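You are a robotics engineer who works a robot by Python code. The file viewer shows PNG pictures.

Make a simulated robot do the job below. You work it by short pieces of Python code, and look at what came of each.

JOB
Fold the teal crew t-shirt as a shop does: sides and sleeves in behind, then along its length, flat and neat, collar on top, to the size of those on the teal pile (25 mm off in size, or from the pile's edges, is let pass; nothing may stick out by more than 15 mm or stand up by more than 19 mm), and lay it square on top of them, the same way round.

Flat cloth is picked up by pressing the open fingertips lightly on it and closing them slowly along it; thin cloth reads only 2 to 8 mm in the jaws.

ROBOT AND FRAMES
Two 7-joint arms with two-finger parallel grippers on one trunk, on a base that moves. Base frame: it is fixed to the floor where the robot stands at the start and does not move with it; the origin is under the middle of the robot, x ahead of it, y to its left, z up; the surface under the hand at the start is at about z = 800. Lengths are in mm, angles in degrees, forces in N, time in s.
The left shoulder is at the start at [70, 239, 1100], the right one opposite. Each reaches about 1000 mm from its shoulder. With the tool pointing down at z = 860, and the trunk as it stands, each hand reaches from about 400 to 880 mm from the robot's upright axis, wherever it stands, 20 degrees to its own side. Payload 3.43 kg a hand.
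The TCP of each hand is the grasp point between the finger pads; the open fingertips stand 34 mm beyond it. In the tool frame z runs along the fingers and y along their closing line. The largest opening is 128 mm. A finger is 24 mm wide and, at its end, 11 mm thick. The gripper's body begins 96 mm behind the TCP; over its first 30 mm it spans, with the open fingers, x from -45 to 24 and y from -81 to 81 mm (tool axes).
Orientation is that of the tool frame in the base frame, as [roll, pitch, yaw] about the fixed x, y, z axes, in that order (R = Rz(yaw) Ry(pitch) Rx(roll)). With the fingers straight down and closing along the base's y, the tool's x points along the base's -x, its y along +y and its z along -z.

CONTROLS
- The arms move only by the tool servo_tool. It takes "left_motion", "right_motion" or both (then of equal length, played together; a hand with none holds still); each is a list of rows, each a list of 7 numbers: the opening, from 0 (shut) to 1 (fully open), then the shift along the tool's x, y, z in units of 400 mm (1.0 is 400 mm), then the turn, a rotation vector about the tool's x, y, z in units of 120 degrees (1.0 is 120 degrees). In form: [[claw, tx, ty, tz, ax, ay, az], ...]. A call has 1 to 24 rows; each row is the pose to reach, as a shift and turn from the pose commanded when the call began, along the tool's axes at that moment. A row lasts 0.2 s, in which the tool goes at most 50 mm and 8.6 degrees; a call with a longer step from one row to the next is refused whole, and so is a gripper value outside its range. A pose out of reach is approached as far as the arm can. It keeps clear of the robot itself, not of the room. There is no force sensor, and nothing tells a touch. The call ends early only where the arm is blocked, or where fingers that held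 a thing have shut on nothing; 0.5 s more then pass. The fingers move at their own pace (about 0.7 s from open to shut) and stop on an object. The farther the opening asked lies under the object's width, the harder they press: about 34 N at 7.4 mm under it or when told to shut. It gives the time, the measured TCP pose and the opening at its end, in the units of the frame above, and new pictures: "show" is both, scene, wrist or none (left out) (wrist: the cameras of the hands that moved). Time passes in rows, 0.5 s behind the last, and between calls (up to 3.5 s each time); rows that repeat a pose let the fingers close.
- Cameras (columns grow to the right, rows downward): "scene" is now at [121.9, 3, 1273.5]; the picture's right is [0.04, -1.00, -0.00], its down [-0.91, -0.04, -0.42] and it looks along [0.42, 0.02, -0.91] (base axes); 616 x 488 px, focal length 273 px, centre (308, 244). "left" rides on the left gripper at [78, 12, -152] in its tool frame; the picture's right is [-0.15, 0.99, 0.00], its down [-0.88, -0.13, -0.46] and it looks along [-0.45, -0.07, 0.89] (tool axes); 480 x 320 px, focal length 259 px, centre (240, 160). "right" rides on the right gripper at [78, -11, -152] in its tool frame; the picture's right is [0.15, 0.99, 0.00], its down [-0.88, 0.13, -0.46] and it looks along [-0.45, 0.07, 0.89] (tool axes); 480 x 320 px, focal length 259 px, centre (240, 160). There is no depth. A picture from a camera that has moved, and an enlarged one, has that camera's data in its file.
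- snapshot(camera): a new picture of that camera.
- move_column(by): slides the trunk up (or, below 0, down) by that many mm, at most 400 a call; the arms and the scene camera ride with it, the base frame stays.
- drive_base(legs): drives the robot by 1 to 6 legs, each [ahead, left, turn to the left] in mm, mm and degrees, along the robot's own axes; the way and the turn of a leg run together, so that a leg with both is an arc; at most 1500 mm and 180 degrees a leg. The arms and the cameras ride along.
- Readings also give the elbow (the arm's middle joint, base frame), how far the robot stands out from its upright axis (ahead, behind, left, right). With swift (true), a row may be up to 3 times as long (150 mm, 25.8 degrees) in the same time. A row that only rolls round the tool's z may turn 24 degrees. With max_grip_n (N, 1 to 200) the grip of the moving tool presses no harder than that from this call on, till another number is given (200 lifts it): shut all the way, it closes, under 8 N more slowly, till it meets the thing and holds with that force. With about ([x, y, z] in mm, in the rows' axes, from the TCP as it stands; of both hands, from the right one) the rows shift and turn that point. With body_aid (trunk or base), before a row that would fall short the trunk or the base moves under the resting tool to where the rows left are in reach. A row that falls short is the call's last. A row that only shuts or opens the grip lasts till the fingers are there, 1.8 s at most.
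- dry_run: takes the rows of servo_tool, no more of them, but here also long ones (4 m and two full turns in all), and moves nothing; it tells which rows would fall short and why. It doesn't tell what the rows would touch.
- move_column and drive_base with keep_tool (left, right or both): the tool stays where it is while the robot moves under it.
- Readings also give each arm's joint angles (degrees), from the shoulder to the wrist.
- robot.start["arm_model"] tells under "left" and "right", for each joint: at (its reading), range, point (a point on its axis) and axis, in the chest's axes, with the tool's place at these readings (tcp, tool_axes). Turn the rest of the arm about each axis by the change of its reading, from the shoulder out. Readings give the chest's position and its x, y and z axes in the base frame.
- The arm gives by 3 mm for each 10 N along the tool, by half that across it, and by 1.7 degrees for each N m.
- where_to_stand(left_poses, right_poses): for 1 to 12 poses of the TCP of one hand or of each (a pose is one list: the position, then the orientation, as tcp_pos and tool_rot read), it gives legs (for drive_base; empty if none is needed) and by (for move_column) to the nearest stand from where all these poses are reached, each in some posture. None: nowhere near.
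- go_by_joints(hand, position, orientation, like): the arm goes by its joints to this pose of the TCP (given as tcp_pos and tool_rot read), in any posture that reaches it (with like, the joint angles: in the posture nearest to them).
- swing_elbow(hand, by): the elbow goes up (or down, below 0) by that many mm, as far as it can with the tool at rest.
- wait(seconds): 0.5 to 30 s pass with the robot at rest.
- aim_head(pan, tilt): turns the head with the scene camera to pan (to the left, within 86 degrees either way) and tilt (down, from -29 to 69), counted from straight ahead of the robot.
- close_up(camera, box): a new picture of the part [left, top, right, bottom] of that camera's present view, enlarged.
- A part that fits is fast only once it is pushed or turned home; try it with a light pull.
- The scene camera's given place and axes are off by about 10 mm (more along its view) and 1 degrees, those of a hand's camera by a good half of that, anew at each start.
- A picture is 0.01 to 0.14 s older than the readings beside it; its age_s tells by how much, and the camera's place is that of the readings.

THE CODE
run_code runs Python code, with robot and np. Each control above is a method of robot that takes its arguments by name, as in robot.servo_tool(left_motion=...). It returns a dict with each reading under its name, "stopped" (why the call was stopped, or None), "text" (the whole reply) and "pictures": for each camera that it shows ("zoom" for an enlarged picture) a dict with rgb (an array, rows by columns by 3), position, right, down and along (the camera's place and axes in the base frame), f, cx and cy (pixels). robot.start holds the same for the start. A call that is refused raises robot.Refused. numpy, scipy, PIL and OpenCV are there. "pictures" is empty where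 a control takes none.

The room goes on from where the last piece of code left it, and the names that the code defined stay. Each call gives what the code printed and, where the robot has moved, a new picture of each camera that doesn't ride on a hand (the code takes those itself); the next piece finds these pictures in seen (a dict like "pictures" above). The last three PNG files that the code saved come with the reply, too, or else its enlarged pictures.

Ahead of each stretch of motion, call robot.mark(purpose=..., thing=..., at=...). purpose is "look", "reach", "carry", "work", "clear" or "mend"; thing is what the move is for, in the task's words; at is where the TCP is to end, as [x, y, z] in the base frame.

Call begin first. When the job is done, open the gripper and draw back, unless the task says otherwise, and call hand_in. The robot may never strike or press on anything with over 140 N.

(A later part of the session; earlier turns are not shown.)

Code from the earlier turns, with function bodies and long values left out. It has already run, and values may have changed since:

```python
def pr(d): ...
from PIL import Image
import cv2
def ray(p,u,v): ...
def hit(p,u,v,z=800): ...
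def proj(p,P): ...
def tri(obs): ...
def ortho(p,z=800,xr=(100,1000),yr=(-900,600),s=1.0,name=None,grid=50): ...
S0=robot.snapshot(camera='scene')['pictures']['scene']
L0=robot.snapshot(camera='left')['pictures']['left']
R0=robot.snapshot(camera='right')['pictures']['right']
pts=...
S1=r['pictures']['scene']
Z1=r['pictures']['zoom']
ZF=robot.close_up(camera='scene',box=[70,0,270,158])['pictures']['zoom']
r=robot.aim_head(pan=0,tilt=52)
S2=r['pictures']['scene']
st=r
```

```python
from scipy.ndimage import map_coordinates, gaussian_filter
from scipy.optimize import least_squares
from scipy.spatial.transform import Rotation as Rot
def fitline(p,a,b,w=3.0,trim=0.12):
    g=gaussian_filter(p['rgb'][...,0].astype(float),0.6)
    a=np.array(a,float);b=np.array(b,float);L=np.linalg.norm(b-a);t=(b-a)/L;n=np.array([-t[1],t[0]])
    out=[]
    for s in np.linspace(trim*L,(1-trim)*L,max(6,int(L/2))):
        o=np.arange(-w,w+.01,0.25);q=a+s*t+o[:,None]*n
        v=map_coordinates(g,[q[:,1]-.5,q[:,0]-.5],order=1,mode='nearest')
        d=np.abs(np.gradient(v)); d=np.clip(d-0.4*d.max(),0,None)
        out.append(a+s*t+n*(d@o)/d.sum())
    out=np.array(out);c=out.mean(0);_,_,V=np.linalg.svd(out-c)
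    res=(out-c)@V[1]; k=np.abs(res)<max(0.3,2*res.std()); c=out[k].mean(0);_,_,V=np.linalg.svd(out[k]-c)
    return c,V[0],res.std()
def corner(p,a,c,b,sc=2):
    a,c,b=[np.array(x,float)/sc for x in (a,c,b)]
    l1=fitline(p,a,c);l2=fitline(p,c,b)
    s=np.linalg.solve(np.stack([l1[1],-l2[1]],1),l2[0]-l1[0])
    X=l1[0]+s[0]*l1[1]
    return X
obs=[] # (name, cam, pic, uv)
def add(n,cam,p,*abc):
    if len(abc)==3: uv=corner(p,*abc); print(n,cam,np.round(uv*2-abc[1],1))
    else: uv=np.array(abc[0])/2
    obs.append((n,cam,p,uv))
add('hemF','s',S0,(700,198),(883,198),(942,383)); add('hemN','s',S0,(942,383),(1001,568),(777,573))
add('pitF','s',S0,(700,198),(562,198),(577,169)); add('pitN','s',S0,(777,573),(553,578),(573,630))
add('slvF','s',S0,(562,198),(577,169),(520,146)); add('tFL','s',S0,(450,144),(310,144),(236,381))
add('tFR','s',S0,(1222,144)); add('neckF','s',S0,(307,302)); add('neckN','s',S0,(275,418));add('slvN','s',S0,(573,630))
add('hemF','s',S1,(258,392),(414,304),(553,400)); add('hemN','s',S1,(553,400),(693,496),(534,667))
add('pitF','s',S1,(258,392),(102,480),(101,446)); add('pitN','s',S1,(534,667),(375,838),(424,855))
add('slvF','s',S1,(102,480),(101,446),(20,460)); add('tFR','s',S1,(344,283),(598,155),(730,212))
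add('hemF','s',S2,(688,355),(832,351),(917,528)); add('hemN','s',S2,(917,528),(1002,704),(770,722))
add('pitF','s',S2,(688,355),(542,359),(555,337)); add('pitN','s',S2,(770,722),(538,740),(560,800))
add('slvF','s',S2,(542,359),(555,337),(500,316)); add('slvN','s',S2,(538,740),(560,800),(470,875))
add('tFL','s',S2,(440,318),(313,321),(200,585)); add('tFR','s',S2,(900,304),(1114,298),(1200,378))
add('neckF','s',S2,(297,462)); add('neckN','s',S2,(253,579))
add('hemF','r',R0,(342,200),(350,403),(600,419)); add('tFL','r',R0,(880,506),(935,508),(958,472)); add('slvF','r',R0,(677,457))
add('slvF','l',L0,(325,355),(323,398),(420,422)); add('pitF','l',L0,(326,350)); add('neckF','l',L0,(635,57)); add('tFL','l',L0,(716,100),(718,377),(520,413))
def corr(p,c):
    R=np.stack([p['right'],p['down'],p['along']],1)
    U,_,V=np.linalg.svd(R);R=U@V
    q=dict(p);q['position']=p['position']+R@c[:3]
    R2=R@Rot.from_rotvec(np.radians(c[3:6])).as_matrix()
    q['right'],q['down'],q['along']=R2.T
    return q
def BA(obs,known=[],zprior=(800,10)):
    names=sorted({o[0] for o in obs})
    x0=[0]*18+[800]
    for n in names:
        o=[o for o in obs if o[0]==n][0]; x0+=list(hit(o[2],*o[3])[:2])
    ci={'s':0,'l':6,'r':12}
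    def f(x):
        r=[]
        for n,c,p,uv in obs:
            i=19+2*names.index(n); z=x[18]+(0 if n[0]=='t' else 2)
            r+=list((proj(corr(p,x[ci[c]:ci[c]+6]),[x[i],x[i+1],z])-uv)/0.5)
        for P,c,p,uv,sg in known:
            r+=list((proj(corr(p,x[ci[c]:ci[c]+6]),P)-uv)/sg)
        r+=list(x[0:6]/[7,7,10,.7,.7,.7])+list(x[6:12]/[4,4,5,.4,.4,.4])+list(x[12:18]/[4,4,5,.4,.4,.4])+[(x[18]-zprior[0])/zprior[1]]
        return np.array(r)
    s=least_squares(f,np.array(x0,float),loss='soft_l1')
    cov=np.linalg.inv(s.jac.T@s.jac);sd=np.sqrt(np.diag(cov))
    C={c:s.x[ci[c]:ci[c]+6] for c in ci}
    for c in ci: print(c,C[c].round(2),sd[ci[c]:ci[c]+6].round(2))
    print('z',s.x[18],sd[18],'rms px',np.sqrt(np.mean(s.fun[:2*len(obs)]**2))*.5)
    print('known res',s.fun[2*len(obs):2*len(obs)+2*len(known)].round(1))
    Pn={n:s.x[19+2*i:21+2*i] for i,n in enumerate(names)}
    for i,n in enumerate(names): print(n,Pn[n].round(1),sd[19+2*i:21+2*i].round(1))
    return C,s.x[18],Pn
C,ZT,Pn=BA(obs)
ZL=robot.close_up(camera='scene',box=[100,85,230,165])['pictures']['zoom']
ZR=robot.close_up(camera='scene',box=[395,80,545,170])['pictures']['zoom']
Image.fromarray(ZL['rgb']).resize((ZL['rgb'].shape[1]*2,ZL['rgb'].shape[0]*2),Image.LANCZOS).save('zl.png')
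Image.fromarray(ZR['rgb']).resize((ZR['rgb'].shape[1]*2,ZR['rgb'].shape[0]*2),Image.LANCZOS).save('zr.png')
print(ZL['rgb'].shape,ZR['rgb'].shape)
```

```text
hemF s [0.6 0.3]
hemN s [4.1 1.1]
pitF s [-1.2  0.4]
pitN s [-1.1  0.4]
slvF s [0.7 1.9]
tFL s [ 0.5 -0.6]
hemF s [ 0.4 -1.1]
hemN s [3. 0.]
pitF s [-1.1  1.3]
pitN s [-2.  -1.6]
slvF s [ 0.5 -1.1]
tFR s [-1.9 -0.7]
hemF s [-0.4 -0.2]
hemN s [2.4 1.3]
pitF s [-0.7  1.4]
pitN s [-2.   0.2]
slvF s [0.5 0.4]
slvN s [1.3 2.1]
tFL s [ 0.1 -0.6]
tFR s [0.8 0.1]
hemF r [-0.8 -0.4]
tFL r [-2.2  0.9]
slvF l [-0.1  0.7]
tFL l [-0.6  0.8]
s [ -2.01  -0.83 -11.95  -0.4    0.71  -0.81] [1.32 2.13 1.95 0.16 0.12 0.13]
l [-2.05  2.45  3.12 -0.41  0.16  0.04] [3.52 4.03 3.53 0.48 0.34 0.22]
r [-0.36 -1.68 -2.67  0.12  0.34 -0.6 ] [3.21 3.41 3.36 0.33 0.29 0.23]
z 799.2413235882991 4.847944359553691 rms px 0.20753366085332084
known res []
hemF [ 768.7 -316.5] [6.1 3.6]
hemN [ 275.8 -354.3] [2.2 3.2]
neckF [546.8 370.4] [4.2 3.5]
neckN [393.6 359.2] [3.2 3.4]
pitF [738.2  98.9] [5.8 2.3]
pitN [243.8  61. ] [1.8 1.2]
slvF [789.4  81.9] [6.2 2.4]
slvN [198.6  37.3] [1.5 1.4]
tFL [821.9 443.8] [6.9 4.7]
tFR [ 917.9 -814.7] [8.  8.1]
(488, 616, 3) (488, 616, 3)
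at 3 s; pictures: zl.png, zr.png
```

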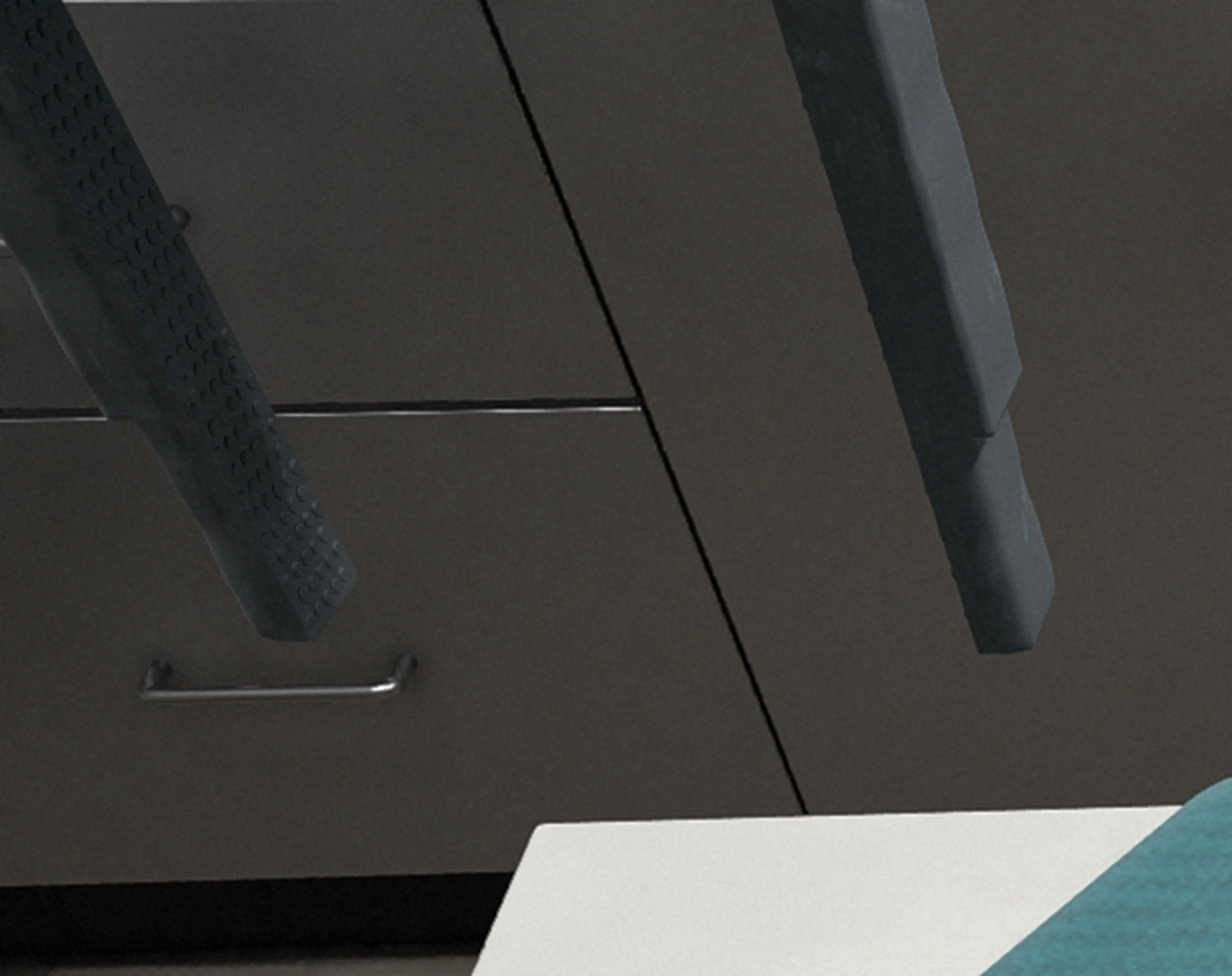

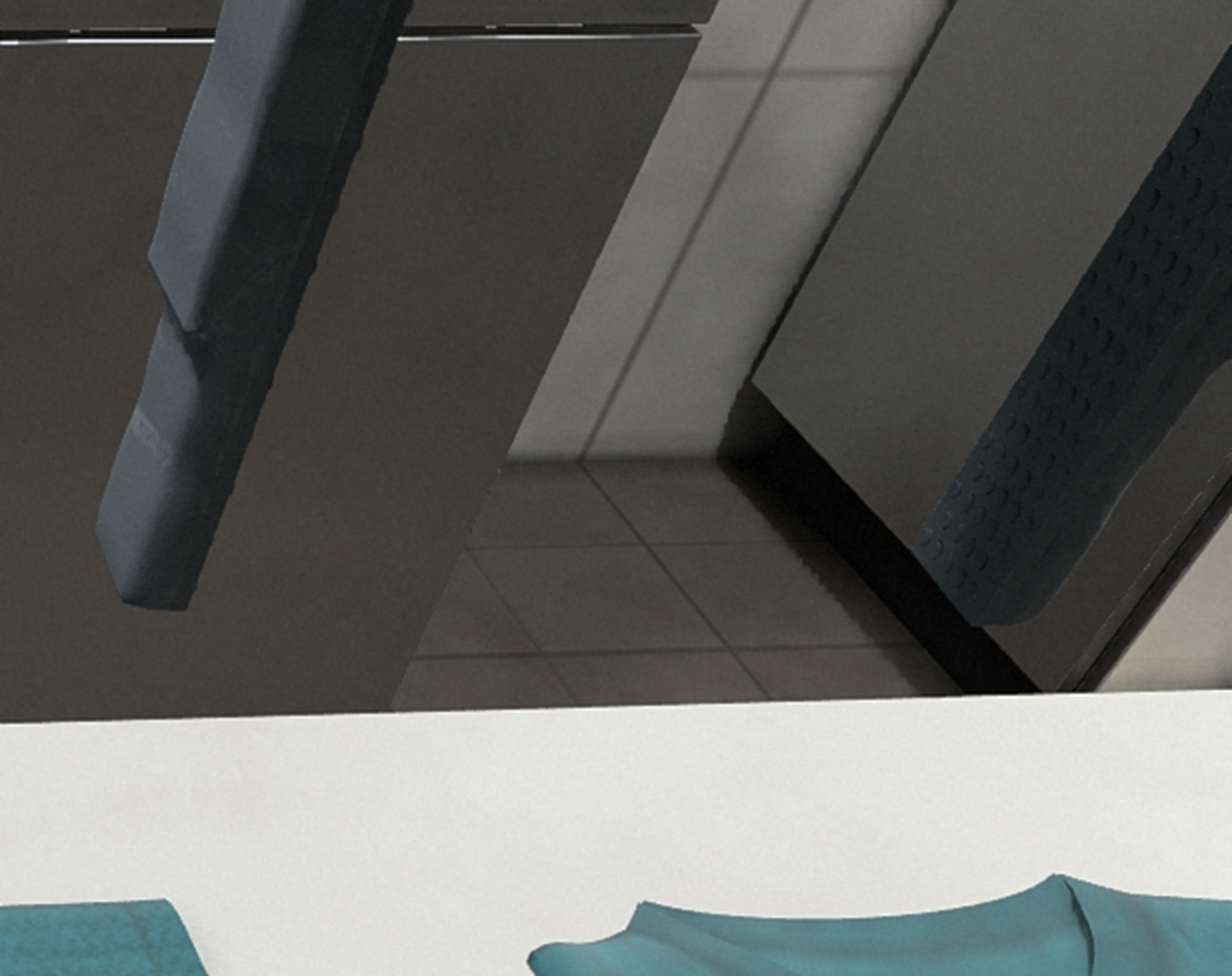

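```python
def pose(r,h):
    return np.array(r[h+'_tcp_pos'],float),Rot.from_euler('xyz',r[h+'_tool_rot'],degrees=True).as_matrix()
def tp(r,h,v):
    p,R=pose(r,h);return p+R@np.array(v,float)
hw=9.5
known=[(tp(st,'left',[0,64,34]),'s',ZL,np.array([335,609])/2,2.5),(tp(st,'left',[hw,-64,34]),'s',ZL,np.array([977,654])/2,2.5),
(tp(st,'right',[0,-64,34]),'s',ZR,np.array([944,589])/2,2.5),(tp(st,'right',[hw,64,34]),'s',ZR,np.array([188,610])/2,2.5),
(tp(st,'right',[hw,64,34]),'s',ZF,np.array([551,747])/2,2.5),(tp(st,'right',[0,-64,34]),'s',ZF,np.array([1035,516])/2,2.5),
(tp(st,'left',[0,64,34]),'l',L0,np.array([657,241])/2,1.5),(tp(st,'left',[0,-64,34]),'l',L0,np.array([323,289])/2,1.5),
(tp(st,'right',[0,64,34]),'r',R0,np.array([636,308])/2,1.5),(tp(st,'right',[0,-64,34]),'r',R0,np.array([313,259])/2,1.5)]
C,ZT,Pn=BA(obs,known)
def cs(p,c='s'): return corr(p,C[c])
# pile points
for n,o in {'neckL':[(cs(Z1),143/2,340/2),(cs(ZR),641/2,902/2),(cs(S0),1013/2,201/2)],
            'neckR':[(cs(Z1),359/2,206/2),(cs(ZR),1057/2,874/2),(cs(S0),1133/2,197/2),(cs(R0,'r'),68/2,366/2)],
            'redflag':[(cs(Z1),445/2,447/2),(cs(S2),1031/2,431/2),(cs(S0),1091/2,295/2),(cs(R0,'r'),154/2,220/2)]}.items():
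    print(n,tri(o))
```

```text
s [ -1.75  -3.34 -13.26  -0.49   0.7   -0.8 ] [1.02 1.16 0.58 0.12 0.09 0.07]
l [-2.92  4.39  2.8  -0.35  0.24  0.09] [1.55 1.59 1.55 0.32 0.3  0.2 ]
r [-0.52  0.29 -2.13  0.15  0.36 -0.58] [1.26 1.37 2.06 0.22 0.18 0.19]
z 800.4016046354901 1.8935799645244222 rms px 0.2253755178253763
known res [ 0.2  1.  -0.5 -0.3 -0.3  0.2  1.  -0.6  0.  -1.1 -0.1  0.3 -0.5  0.2
  0.1 -0.1 -0.2 -0.1  0.5  0.5]
hemF [ 769.4 -316.6] [2.9 1.7]
hemN [ 276.6 -355.2] [1.1 1.6]
neckF [547.9 370.3] [1.7 1.4]
neckN [394.7 359.6] [1.5 1.6]
pitF [739.2  98.7] [2.5 1. ]
pitN [244.6  60.9] [0.9 0.7]
slvF [790.3  81.7] [2.7 1. ]
slvN [199.3  37.3] [1.  1.1]
tFL [823.  443.5] [3.3 2.4]
tFR [ 917.9 -814.5] [4.3 4.5]
neckL (array([ 742.75559054, -461.00546253,  827.09094238]), [array([0.1, 0.3]), array([-0.2, -0.2]), array([ 0.1, -0.1])])
neckR (array([ 734.74658217, -586.95307536,  846.30174669]), [array([ 0.3, -0.7]), array([1.4, 1.2]), array([-0.6, -0.2]), array([ 0., -0.])])
redflag (array([ 563.80048869, -478.55150348,  856.31096923]), [array([-1.2, -0.3]), array([0.1, 0.1]), array([0.1, 0.2]), array([-0.2, -0. ])])
at 3 s; pictures: none, as the robot has not moved
```

```python
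O=(Pn['hemF']+Pn['hemN'])/2
th=np.radians(4.33)
ex=np.array([np.cos(th),np.sin(th)]);ey=np.array([-np.sin(th),np.cos(th)])
def W(u,v,z): return np.array([*(O+u*ex+v*ey),z])
def UV(P): P=np.asarray(P);d=P[...,:2]-O; return np.stack([d@ex,d@ey],-1)
for n in Pn: print(n,UV(Pn[n]).round(1))
def orthoS(p,z=802,ur=(-420,420),vr=(-520,800),s=1.0,name=None,grid=50,gain=1.0):
    us=ur[1]-(np.arange(int((ur[1]-ur[0])*s))+.5)/s; vs=vr[1]-(np.arange(int((vr[1]-vr[0])*s))+.5)/s
    U,V=np.meshgrid(us,vs,indexing='ij')
    P=np.concatenate([O+U[...,None]*ex+V[...,None]*ey,np.full(U.shape+(1,),z)],-1)
    uv=proj(p,P).astype(np.float32)
    im=cv2.remap(p['rgb'],uv[...,0]-0.5,uv[...,1]-0.5,cv2.INTER_CUBIC)
    im=np.ascontiguousarray(np.clip(im*gain,0,255).astype(np.uint8))
    if grid:
        ov=im.copy()
        xs=range(int(np.ceil(ur[0]/grid))*grid,ur[1]+1,grid); ys=range(int(np.ceil(vr[0]/grid))*grid,vr[1]+1,grid)
        for x in xs:
            r=int(round((ur[1]-x)*s)); cv2.line(ov,(0,r),(im.shape[1],r),(255,255,0),1)
        for y in ys:
            c=int(round((vr[1]-y)*s)); cv2.line(ov,(c,0),(c,im.shape[0]),(255,255,0),1)
        im=cv2.addWeighted(ov,0.2,im,0.8,0)
        for x in xs:
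            r=int(round((ur[1]-x)*s)); cv2.putText(im,str(x),(2,r-2),0,0.4,(255,60,60),1)
        for y in ys:
            c=int(round((vr[1]-y)*s)); cv2.putText(im,str(y),(c+2,12),0,0.4,(255,60,60),1)
    if name: Image.fromarray(im).save(name)
    return im
orthoS(cs(S2),name='a.png')
a=orthoS(cs(Z1),z=853,ur=(-200,280),vr=(-420,-20),s=1.5,gain=1.4)
b=orthoS(cs(S2),z=853,ur=(-200,280),vr=(-420,-20),s=1.5,gain=1.4)
c=orthoS(cs(R0,'r'),z=853,ur=(-200,280),vr=(-420,-20),s=1.5,gain=1.4)
Image.fromarray(np.hstack([a,b,c])).save('b.png')
orthoS(cs(L0,'l'),ur=(0,450),vr=(300,800),s=2,name='c.png')
```

```text
hemF [247.2   0.6]
hemN [-247.2   -0.6]
neckF [ 78.2 702.3]
neckN [-75.4 703.2]
pitF [248.5 417. ]
pitN [-247.6  416.7]
slvF [298.1 396.2]
slvN [-294.6  396.5]
tFL [358.1 754.5]
tFR [ 357.6 -507.1]
at 3 s; pictures: a.png, b.png, c.png
```

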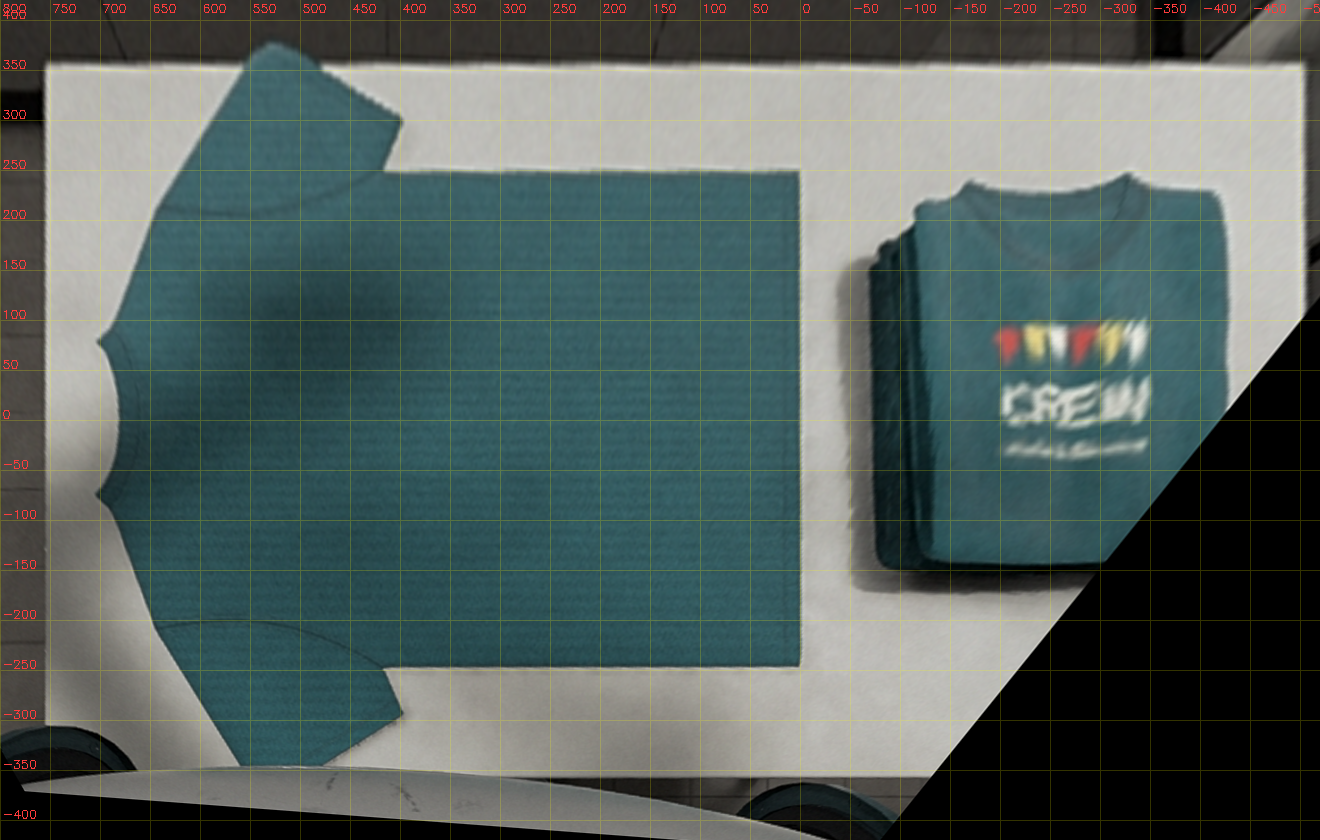

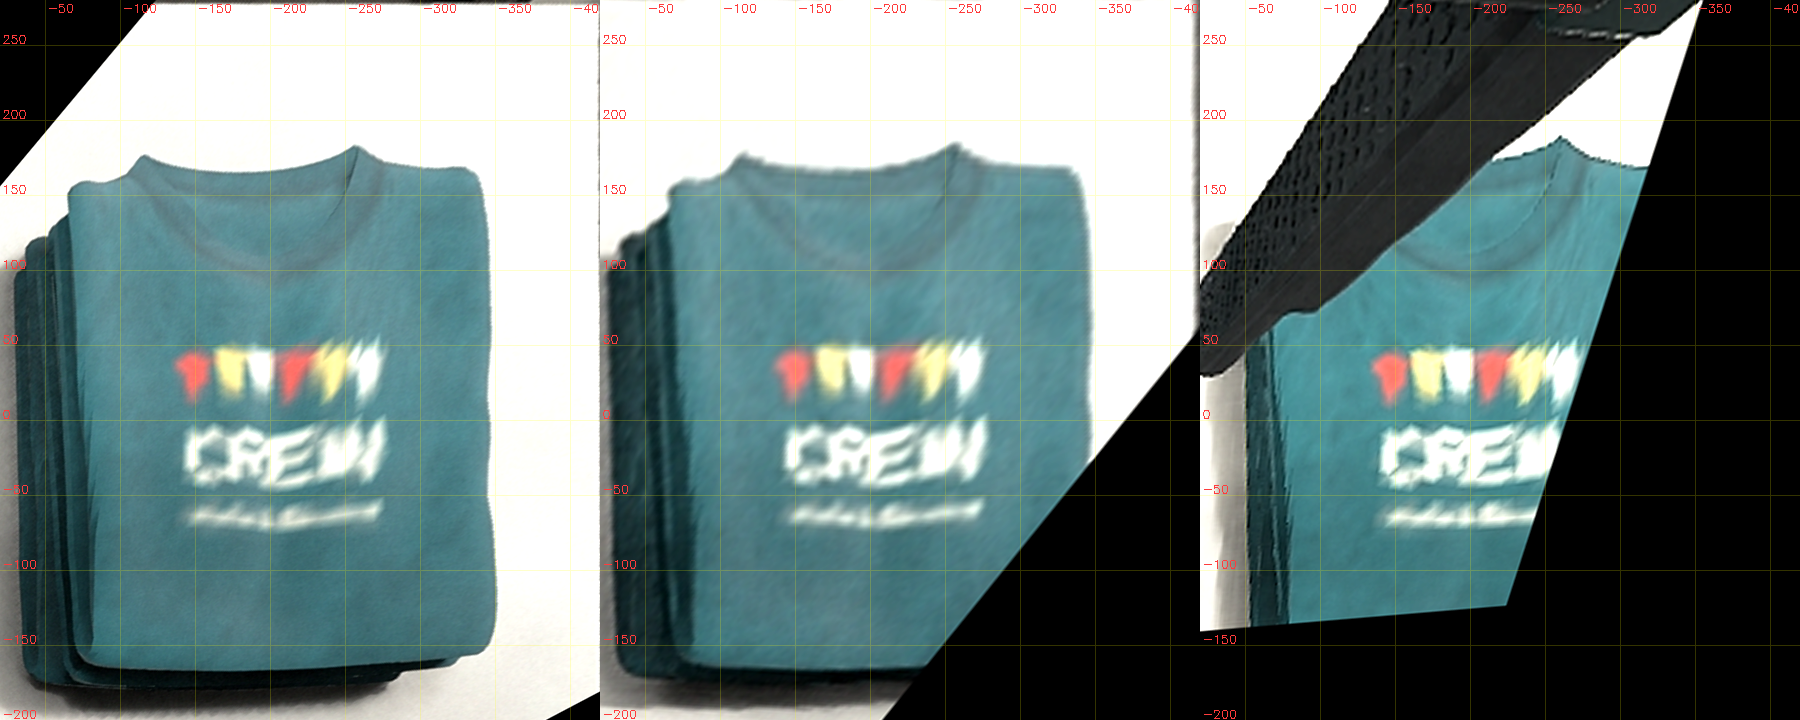

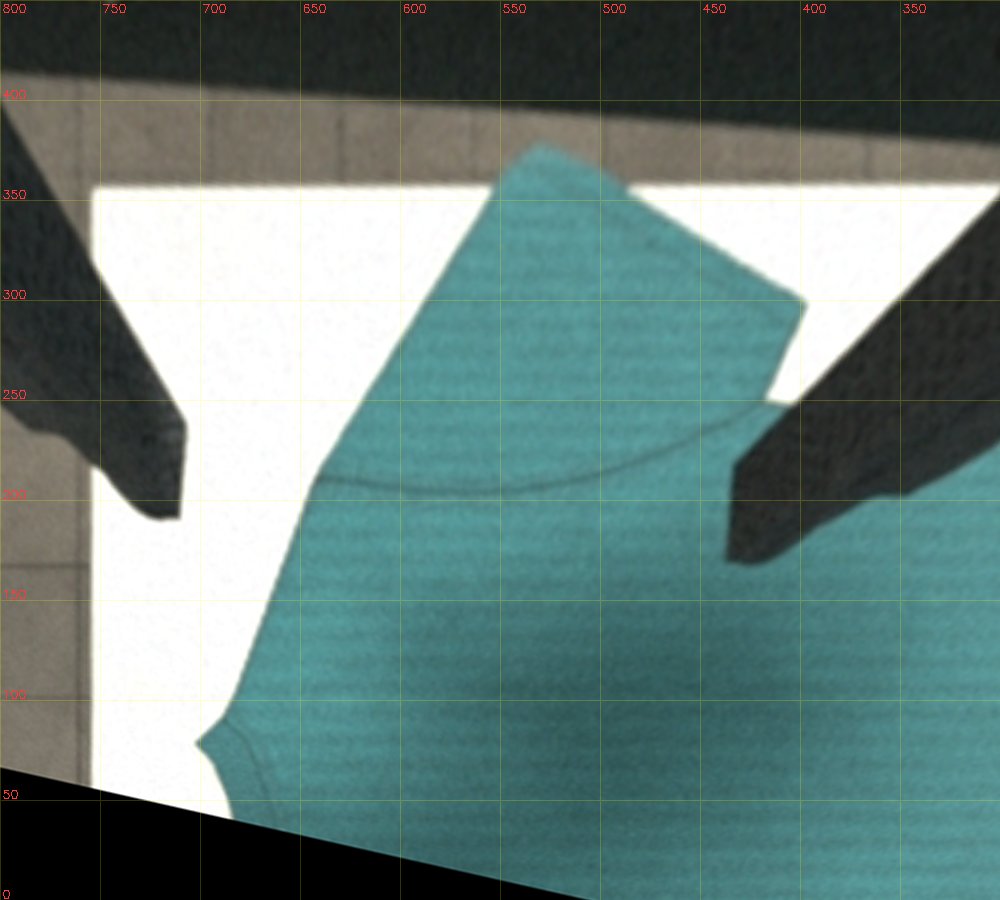

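```python
from scipy.spatial.transform import Slerp
EX=np.array([*ex,0]);EY=np.array([*ey,0]);EZ=np.array([0,0,1.])
def Rdown(xdir_deg):
    # tool z down, tool x heading xdir_deg in the shirt's axes (0=+u, 90=+v)
    a=np.radians(xdir_deg);x=np.cos(a)*EX+np.sin(a)*EY;z=-EZ
    return np.stack([x,np.cross(z,x),z],1)
def rotv(axis,deg): return Rot.from_rotvec(np.asarray(axis,float)*np.radians(deg)).as_matrix()
CMD={h:[*pose(st,h),128.] for h in ('left','right')}
def rows(h,path,start=None):
    p0,R0_,_=start or CMD[h];out=[]
    for p,R,g in path:
        out.append([float(np.clip(g/128,0,1))]+list(R0_.T@(p-p0)/400)+list(np.degrees(Rot.from_matrix(R0_.T@R).as_rotvec())/120))
    return [[float(x) for x in r] for r in out]
def steps(h,path):
    q=[CMD[h]]+list(path)
    return (round(max(np.linalg.norm(a[0]-b[0]) for a,b in zip(q,q[1:])),1),round(max(np.degrees(Rot.from_matrix(a[1].T@b[1]).magnitude()) for a,b in zip(q,q[1:])),1))
def ease(n): s=np.arange(1,n+1)/n; return 0.35*s+0.65*(0.5-0.5*np.cos(np.pi*s))
def seg(a,b,n,via=None,e=True):
    sl=Slerp([0,1],Rot.from_matrix([a[1],b[1]]));out=[]
    for s in (ease(n) if e else np.arange(1,n+1)/n):
        s=min(s,1.)
        p=a[0]*(1-s)+b[0]*s if via is None else a[0]*(1-s)**2+2*s*(1-s)*np.asarray(via)+b[0]*s*s
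        out.append([p,sl(s).as_matrix(),a[2]*(1-s)+b[2]*s])
    return out
def report(r):
    for h in ('left','right'):
        p,R=pose(r,h);t=p+R[:,2]*34
        print(h,'tip uvz',UV(t).round(1),round(t[2],1),'err',(p-CMD[h][0]).round(1),'ang',round(np.degrees(Rot.from_matrix(R.T@CMD[h][1]).magnitude()),1),'grip',r[h+'_grip_width'],'J',r[h+'_joint angles'])
    print('t',r['time_s'],'stopped',r['stopped'],'base',r['robot x, y, heading'],'chest',r['chest position'])
def go(L=None,R=None,**kw):
    global st
    a={}
    if L: a['left_motion']=rows('left',L)
    if R: a['right_motion']=rows('right',R)
    r=robot.servo_tool(**a,**kw);st=r
    if L: CMD['left']=list(L[-1])
    if R: CMD['right']=list(R[-1])
    report(r)
    if r['stopped']: print(r['text'])
    return r
def dry(L=None,R=None):
    a={}
    if L: a['left_motion']=rows('left',L)
    if R: a['right_motion']=rows('right',R)
    r=robot.dry_run(**a);print(r['text']);return r
def T(u,v,ztip,R,g): return [W(u,v,ztip)-34*R[:,2],R,g]
for xr in (90,-90):
    Rl=Rdown(90);Rr=Rdown(xr)
    L=seg(CMD['left'],T(318,480,800,Rl,40),12)+[T(140,480,960,rotv(EY,-20)@Rl,0),T(-20,480,815,rotv(EY,-45)@Rl,0)]
    R=seg(CMD['right'],T(220,30,800,Rr,40),12)+[T(140,30,860,rotv(EY,-20)@Rr,0),T(80,30,815,rotv(EY,-45)@Rr,0)]
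    print(xr,L[-1][1][:,2]);r=dry(L,R)
print(r.keys())
```

```text
90 [ 0.70508851  0.05338716 -0.70710678]
left hand would fall short: row 14 (row 14: joint 4 at its end (1 is at the shoulder); short by 80.0 mm and 10.0 degrees; the last pose is in reach with the trunk moved by 150.0 mm; with body_aid the robot looks for a place from which the rows are in reach)
-90 [ 0.70508851  0.05338716 -0.70710678]
left hand would fall short: row 14 (row 14: joint 4 at its end (1 is at the shoulder); short by 80.0 mm and 10.0 degrees; the last pose is in reach with the trunk moved by 150.0 mm; with body_aid the robot looks for a place from which the rows are in reach)
right hand would fall short: row 7, 8, 9, 10, 11, 12, 13, 14 (row 7: joint 7 at its end (1 is at the shoulder); short by 40.0 mm and 9.0 degrees; another posture of the arm reaches the last pose; with body_aid the robot looks for a place from which the rows are in reach)
dict_keys(['stopped', 'text', 'left hand would fall short', 'right hand would fall short', 'pictures'])
at 3 s; pictures: scene
```

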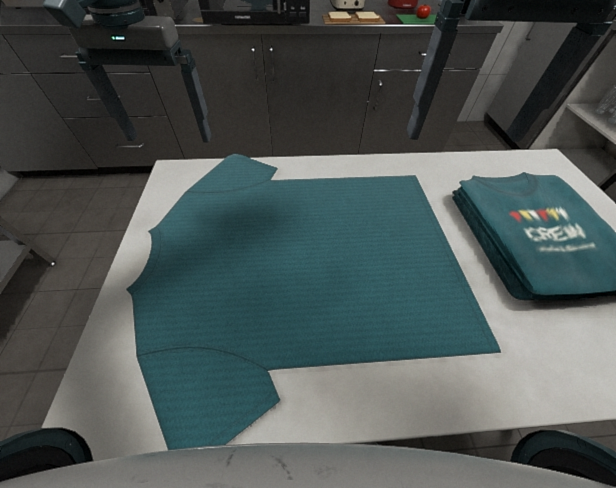

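```python
Rl=Rdown(90);Rr=Rdown(90)
for tilt in (10,20,30):
    L=seg(CMD['left'],T(318,480,800,Rl,40),12)+[T(140,480,960,rotv(EY,-tilt/2)@Rl,0),T(60,480,930,rotv(EY,-tilt*.8)@Rl,0),T(-20,480,815,rotv(EY,-tilt)@Rl,0),T(-70,480,830,rotv(EY,-tilt/2)@Rl,0),T(-90,500,930,Rl,0)]
    print(tilt);r=dry(L)
```

```text
10
every row is in reach
20
every row is in reach
30
left hand would fall short: row 15, 16 (row 15: joint 4 at its end (1 is at the shoulder); short by 42.0 mm and 2.0 degrees; another posture of the arm reaches the last pose; with body_aid the robot looks for a place from which the rows are in reach)
at 3 s; pictures: scene
```

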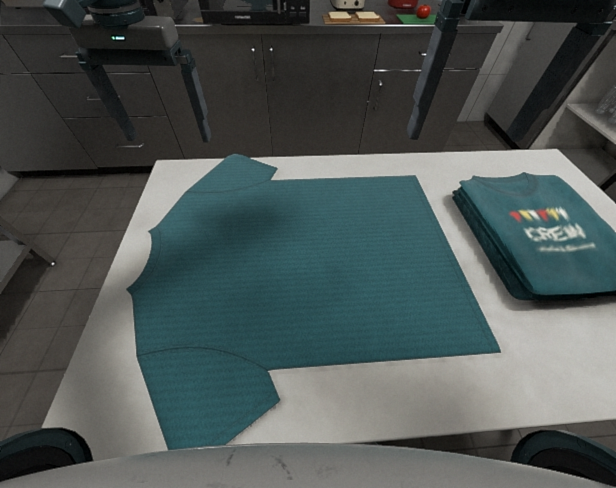

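```python
gl=T(322,485,830,Rl,40);gr=T(220,28,830,Rr,40)
L=seg(CMD['left'],gl,15,via=gl[0]+[-20,0,130]);R=seg(CMD['right'],gr,15,via=gr[0]+[-30,0,170])
print(steps('left',L),steps('right',R))
robot.mark(purpose='reach',thing='far sleeve and far hem corner of the teal t-shirt',at=list(gl[0]))
r=go(L,R,show='both')
def save(p,name,k=2,gain=1):
    im=np.clip(p['rgb']*float(gain),0,255).astype(np.uint8)
    Image.fromarray(im).resize((im.shape[1]*k,im.shape[0]*k),Image.LANCZOS).save(name)
L1=r['pictures']['left'];R1=r['pictures']['right'];S3=r['pictures']['scene'];st1=r
save(L1,'l.png');save(R1,'r.png')
```

```text
(np.float64(27.9), np.float64(7.8)) (np.float64(36.6), np.float64(7.8))
left tip uvz [321.2 485.1] 831.7 err [-0.7  0.2  1.7] ang 0.2 grip 40.0 J [91.9, 14.2, -94.3, 44.3, 94.1, -88.3, -55.7]
right tip uvz [218.9  27.9] 830.8 err [-1.  -0.3  0.8] ang 0.3 grip 40.0 J [104.6, 32.0, -118.6, 70.1, -70.8, 75.0, -61.7]
t 7.6 stopped None base [3.4, -1.2, 0.1] chest [5.9, -0.6, 1099.7]
at 8 s; pictures: scene, l.png, r.png
```

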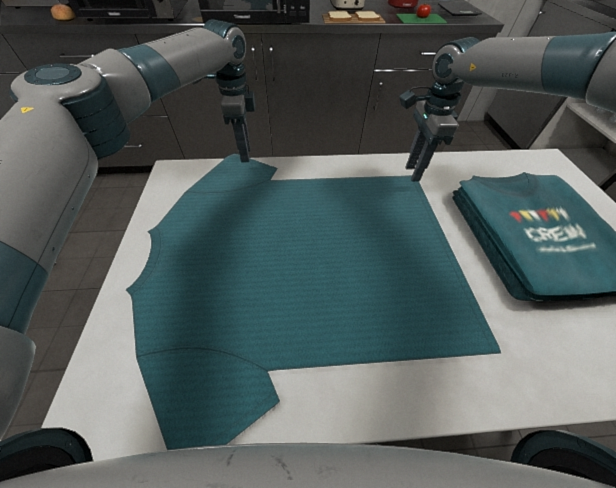

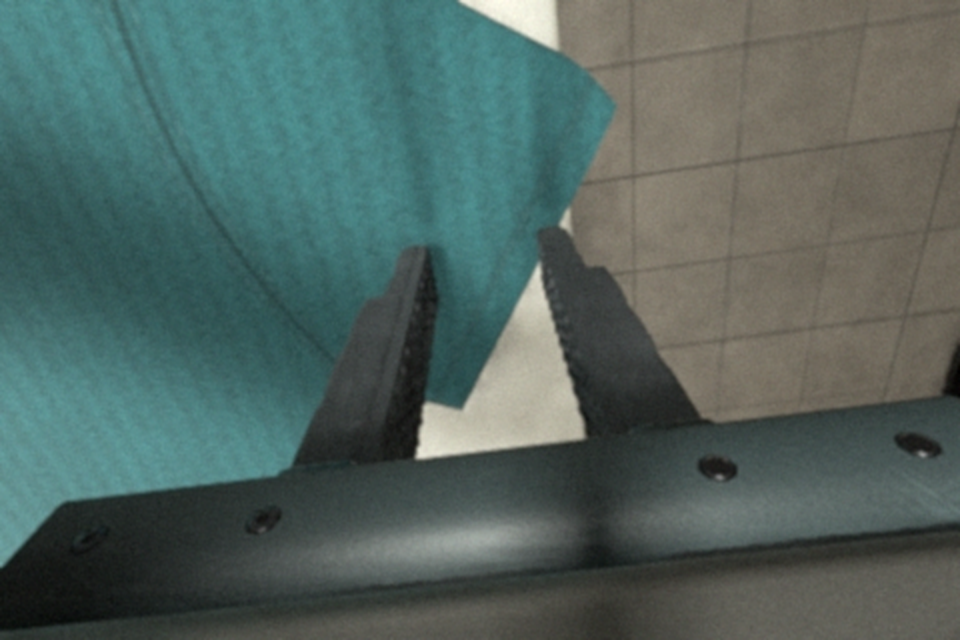

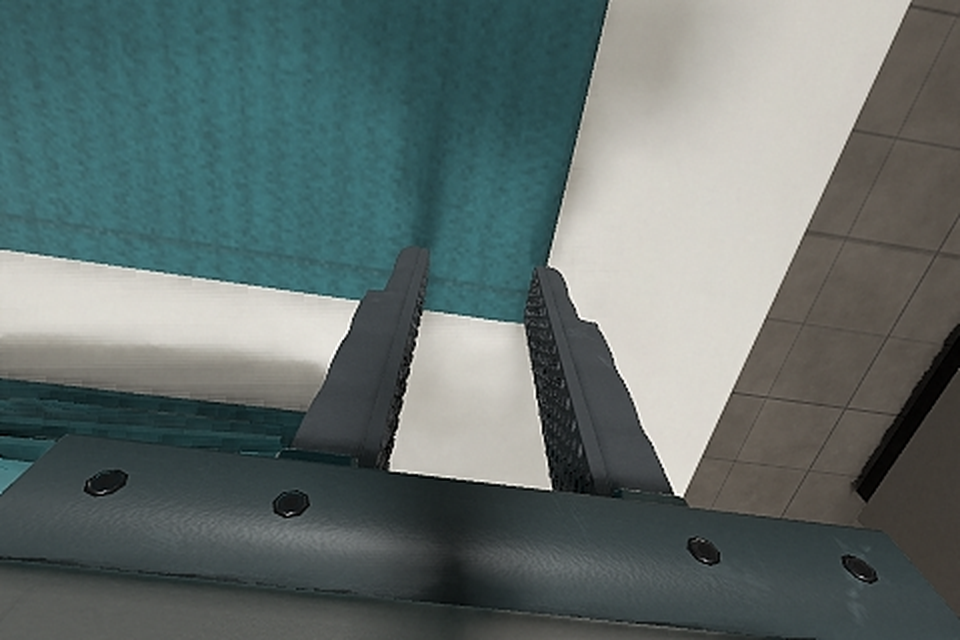

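```python
obs2=list(obs)
obs=obs2
add('hemF','r',R1,(100,262),(537,324),(590,70)) 
add('slvF','l',L1,(430,403),(462,409),(520,297))
print(fitline(R1,(0,125),(170,149)),fitline(R1,(303,5),(277,125)))
l1=fitline(R1,(0,125),(170,149));l2=fitline(R1,(303,5),(277,125))
s=np.linalg.solve(np.stack([l1[1],-l2[1]],1),l2[0]-l1[0]);obs[-2]=('hemF','r',R1,l1[0]+s[0]*l1[1]);print(obs[-2][3]*2)
C,ZT,Pn=BA(obs,known)
a=orthoS(cs(L1,'l'),ur=(200,400),vr=(370,570),s=3,grid=20);b=orthoS(cs(R1,'r'),ur=(120,320),vr=(-60,140),s=3,grid=20)
Image.fromarray(np.hstack([a,b])).save('a.png')
```

```text
hemF r [-3.7  0.7]
slvF l [-0.1  1.2]
(array([ 85.01801065, 136.87242453]), array([0.98987051, 0.14197311]), np.float64(0.1440908538138228)) (array([289.47791388,  64.88688134]), array([-0.2273961 ,  0.97380235]), np.float64(0.13796103586739866))
[533.17442072 325.82831696]
s [ -1.94  -3.06 -13.37  -0.47   0.73  -0.8 ] [0.96 1.12 0.57 0.11 0.08 0.06]
l [-2.34  4.81  2.86 -0.31  0.2   0.07] [1.43 1.37 1.53 0.23 0.21 0.19]
r [-0.42 -1.17 -2.76  0.01  0.29 -0.65] [1.17 1.34 2.24 0.18 0.15 0.16]
z 800.0595083530034 0.9506840089915719 rms px 0.23554230484034452
known res [ 0.2  1.  -0.4 -0.3 -0.5  0.2  0.9 -0.7  0.1 -1.2 -0.1  0.3 -0.9 -0.
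 -0.3 -0.3 -0.2  0.7  0.8  1.4]
hemF [ 770.7 -317.8] [0.9 0.9]
hemN [ 276.6 -355.5] [0.8 1.1]
neckF [548.1 370.6] [1.1 0.9]
neckN [394.8 359.8] [1.2 1.1]
pitF [739.6  98.7] [1.2 0.8]
pitN [244.6  61. ] [0.7 0.7]
slvF [790.2  81.9] [0.8 0.7]
slvN [199.3  37.3] [0.9 1.1]
tFL [823.3 443.7] [1.6 1.3]
tFR [ 919.2 -816.2] [2.7 3. ]
at 8 s; pictures: a.png
```

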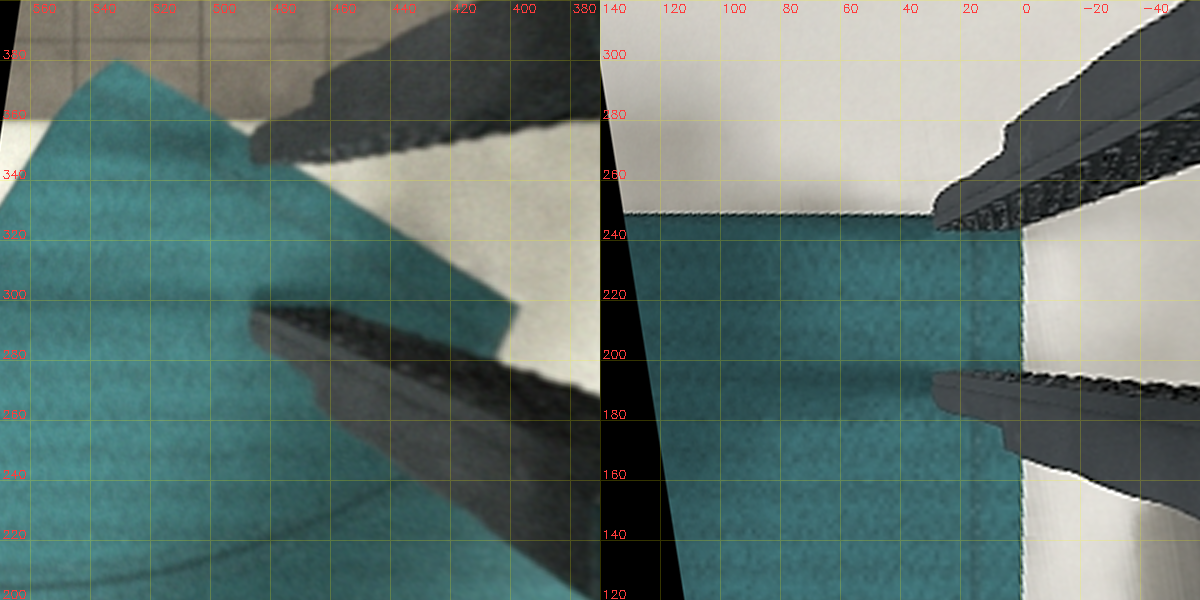

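```python
gl=T(322,487,798,Rl,40);gr=T(221,28,799,Rr,40)
L=seg(CMD['left'],gl,5);R=seg(CMD['right'],gr,5)
robot.mark(purpose='reach',thing='far sleeve and far hem corner of the teal t-shirt',at=list(gl[0]))
r=go(L,R,show='wrist')
def wr(r=None,gain=1.2):
    ims=[]
    for h in ('left','right'):
        p=robot.close_up(camera=h,box=[150,70,330,190])['pictures']['zoom']
        ims.append(cv2.resize(np.clip(p['rgb']*gain,0,255).astype(np.uint8),None,fx=1.6,fy=1.6,interpolation=cv2.INTER_CUBIC))
    Image.fromarray(np.hstack(ims)).save('w.png')
wr()
```

```text
left tip uvz [320.9 486.2] 802.5 err [-1.1 -0.7  4.5] ang 0.3 grip 40.0 J [90.3, 14.3, -96.6, 44.2, 94.9, -85.2, -55.9]
right tip uvz [220.   28.4] 803.0 err [-0.9  0.3  4. ] ang 0.1 grip 40.0 J [102.0, 31.6, -118.7, 69.3, -71.9, 73.0, -61.8]
t 9.1 stopped None base [3.4, -1.2, 0.1] chest [4.8, -0.6, 1100.1]
at 9 s; pictures: scene, w.png
```

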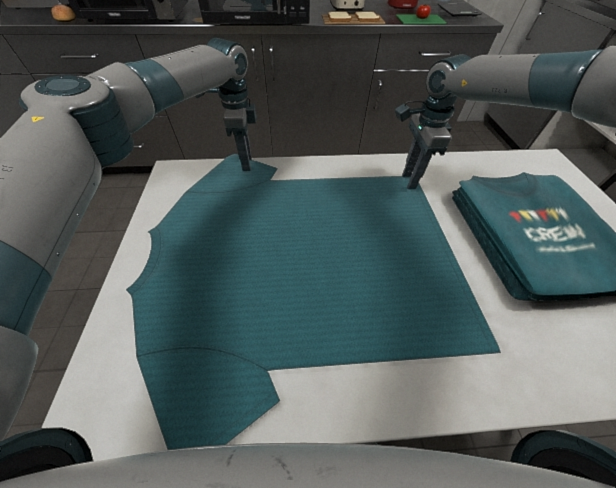

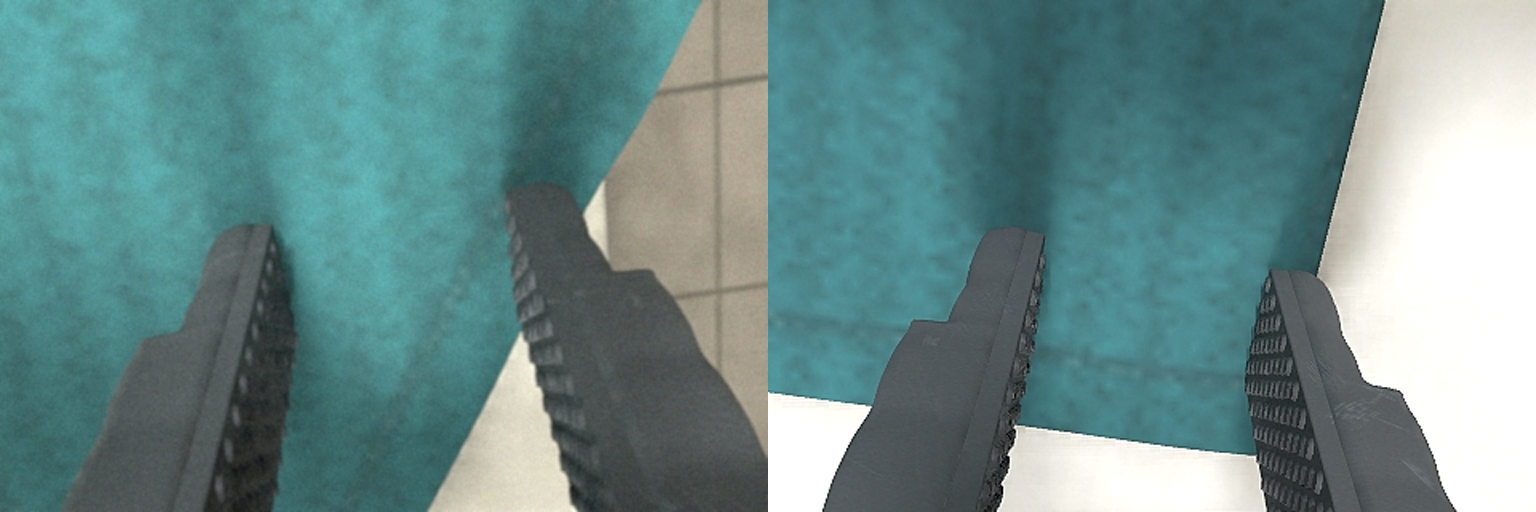

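```python
def pinch(h,d,gs):
    p,R,g0=CMD[h];return [[p+np.asarray(d)*(g0-max(g,4))/2,R,g] for g in gs]
gs=[35,30,25,20,14,0,0,0]
robot.mark(purpose='reach',thing='pinch the far sleeve and far hem corner',at=list(CMD['left'][0]-18*EX))
r=go(pinch('left',-EX,gs),pinch('right',-EX,gs),show='wrist')
wr()
```

```text
left tip uvz [303.7 486.7] 802.5 err [-0.6 -0.4  4.5] ang 0.6 grip 4.4 J [90.7, 17.6, -96.6, 52.9, 93.8, -84.7, -50.5]
right tip uvz [203.1  28.8] 803.1 err [-0.1  0.6  4.1] ang 0.4 grip 5.2 J [103.1, 33.9, -119.1, 74.6, -73.1, 72.0, -58.9]
t 10.8 stopped None base [3.4, -1.2, 0.1] chest [4.8, -0.4, 1099.8]
at 11 s; pictures: scene, w.png
```

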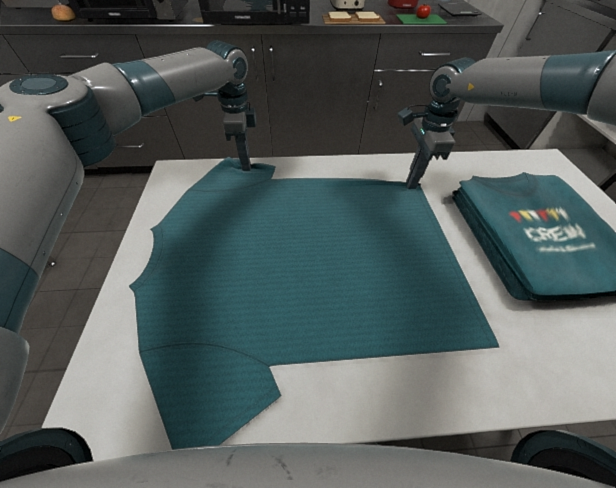

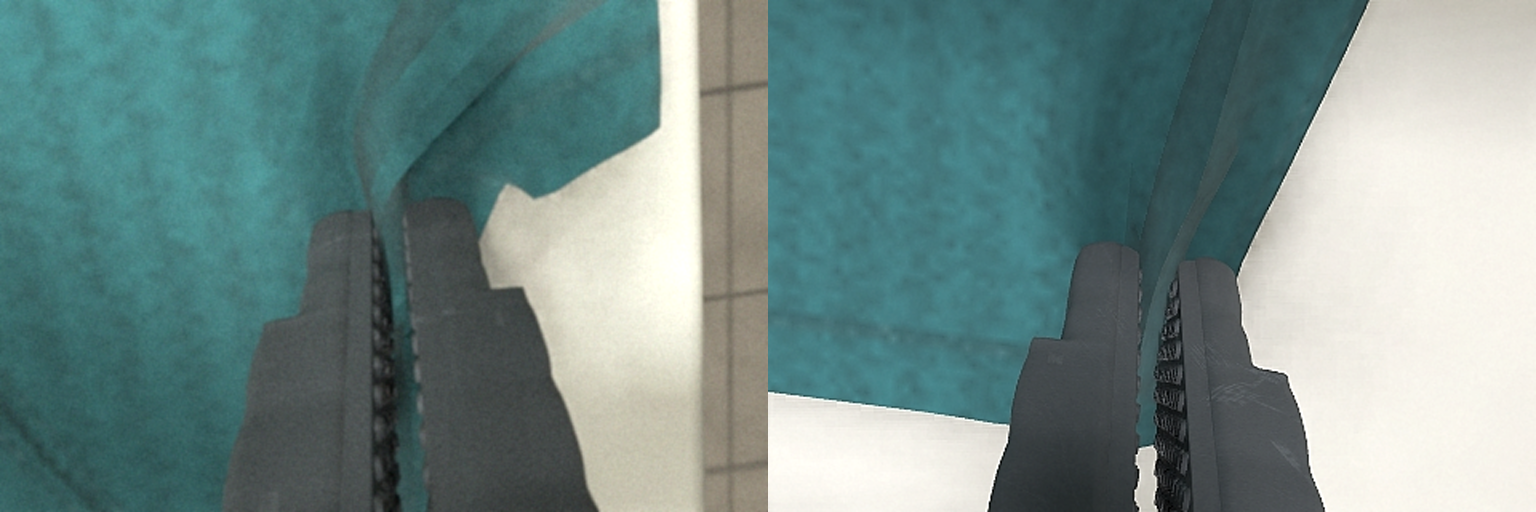

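```python
S=robot.snapshot(camera='scene')['pictures']['scene']
orthoS(cs(S),name='a.png',vr=(-100,800),s=1.3)
for h in ('left','right'): save(robot.snapshot(camera=h)['pictures'][h],h+'.png')
```

```text
at 11 s; pictures: a.png, left.png, right.png
```

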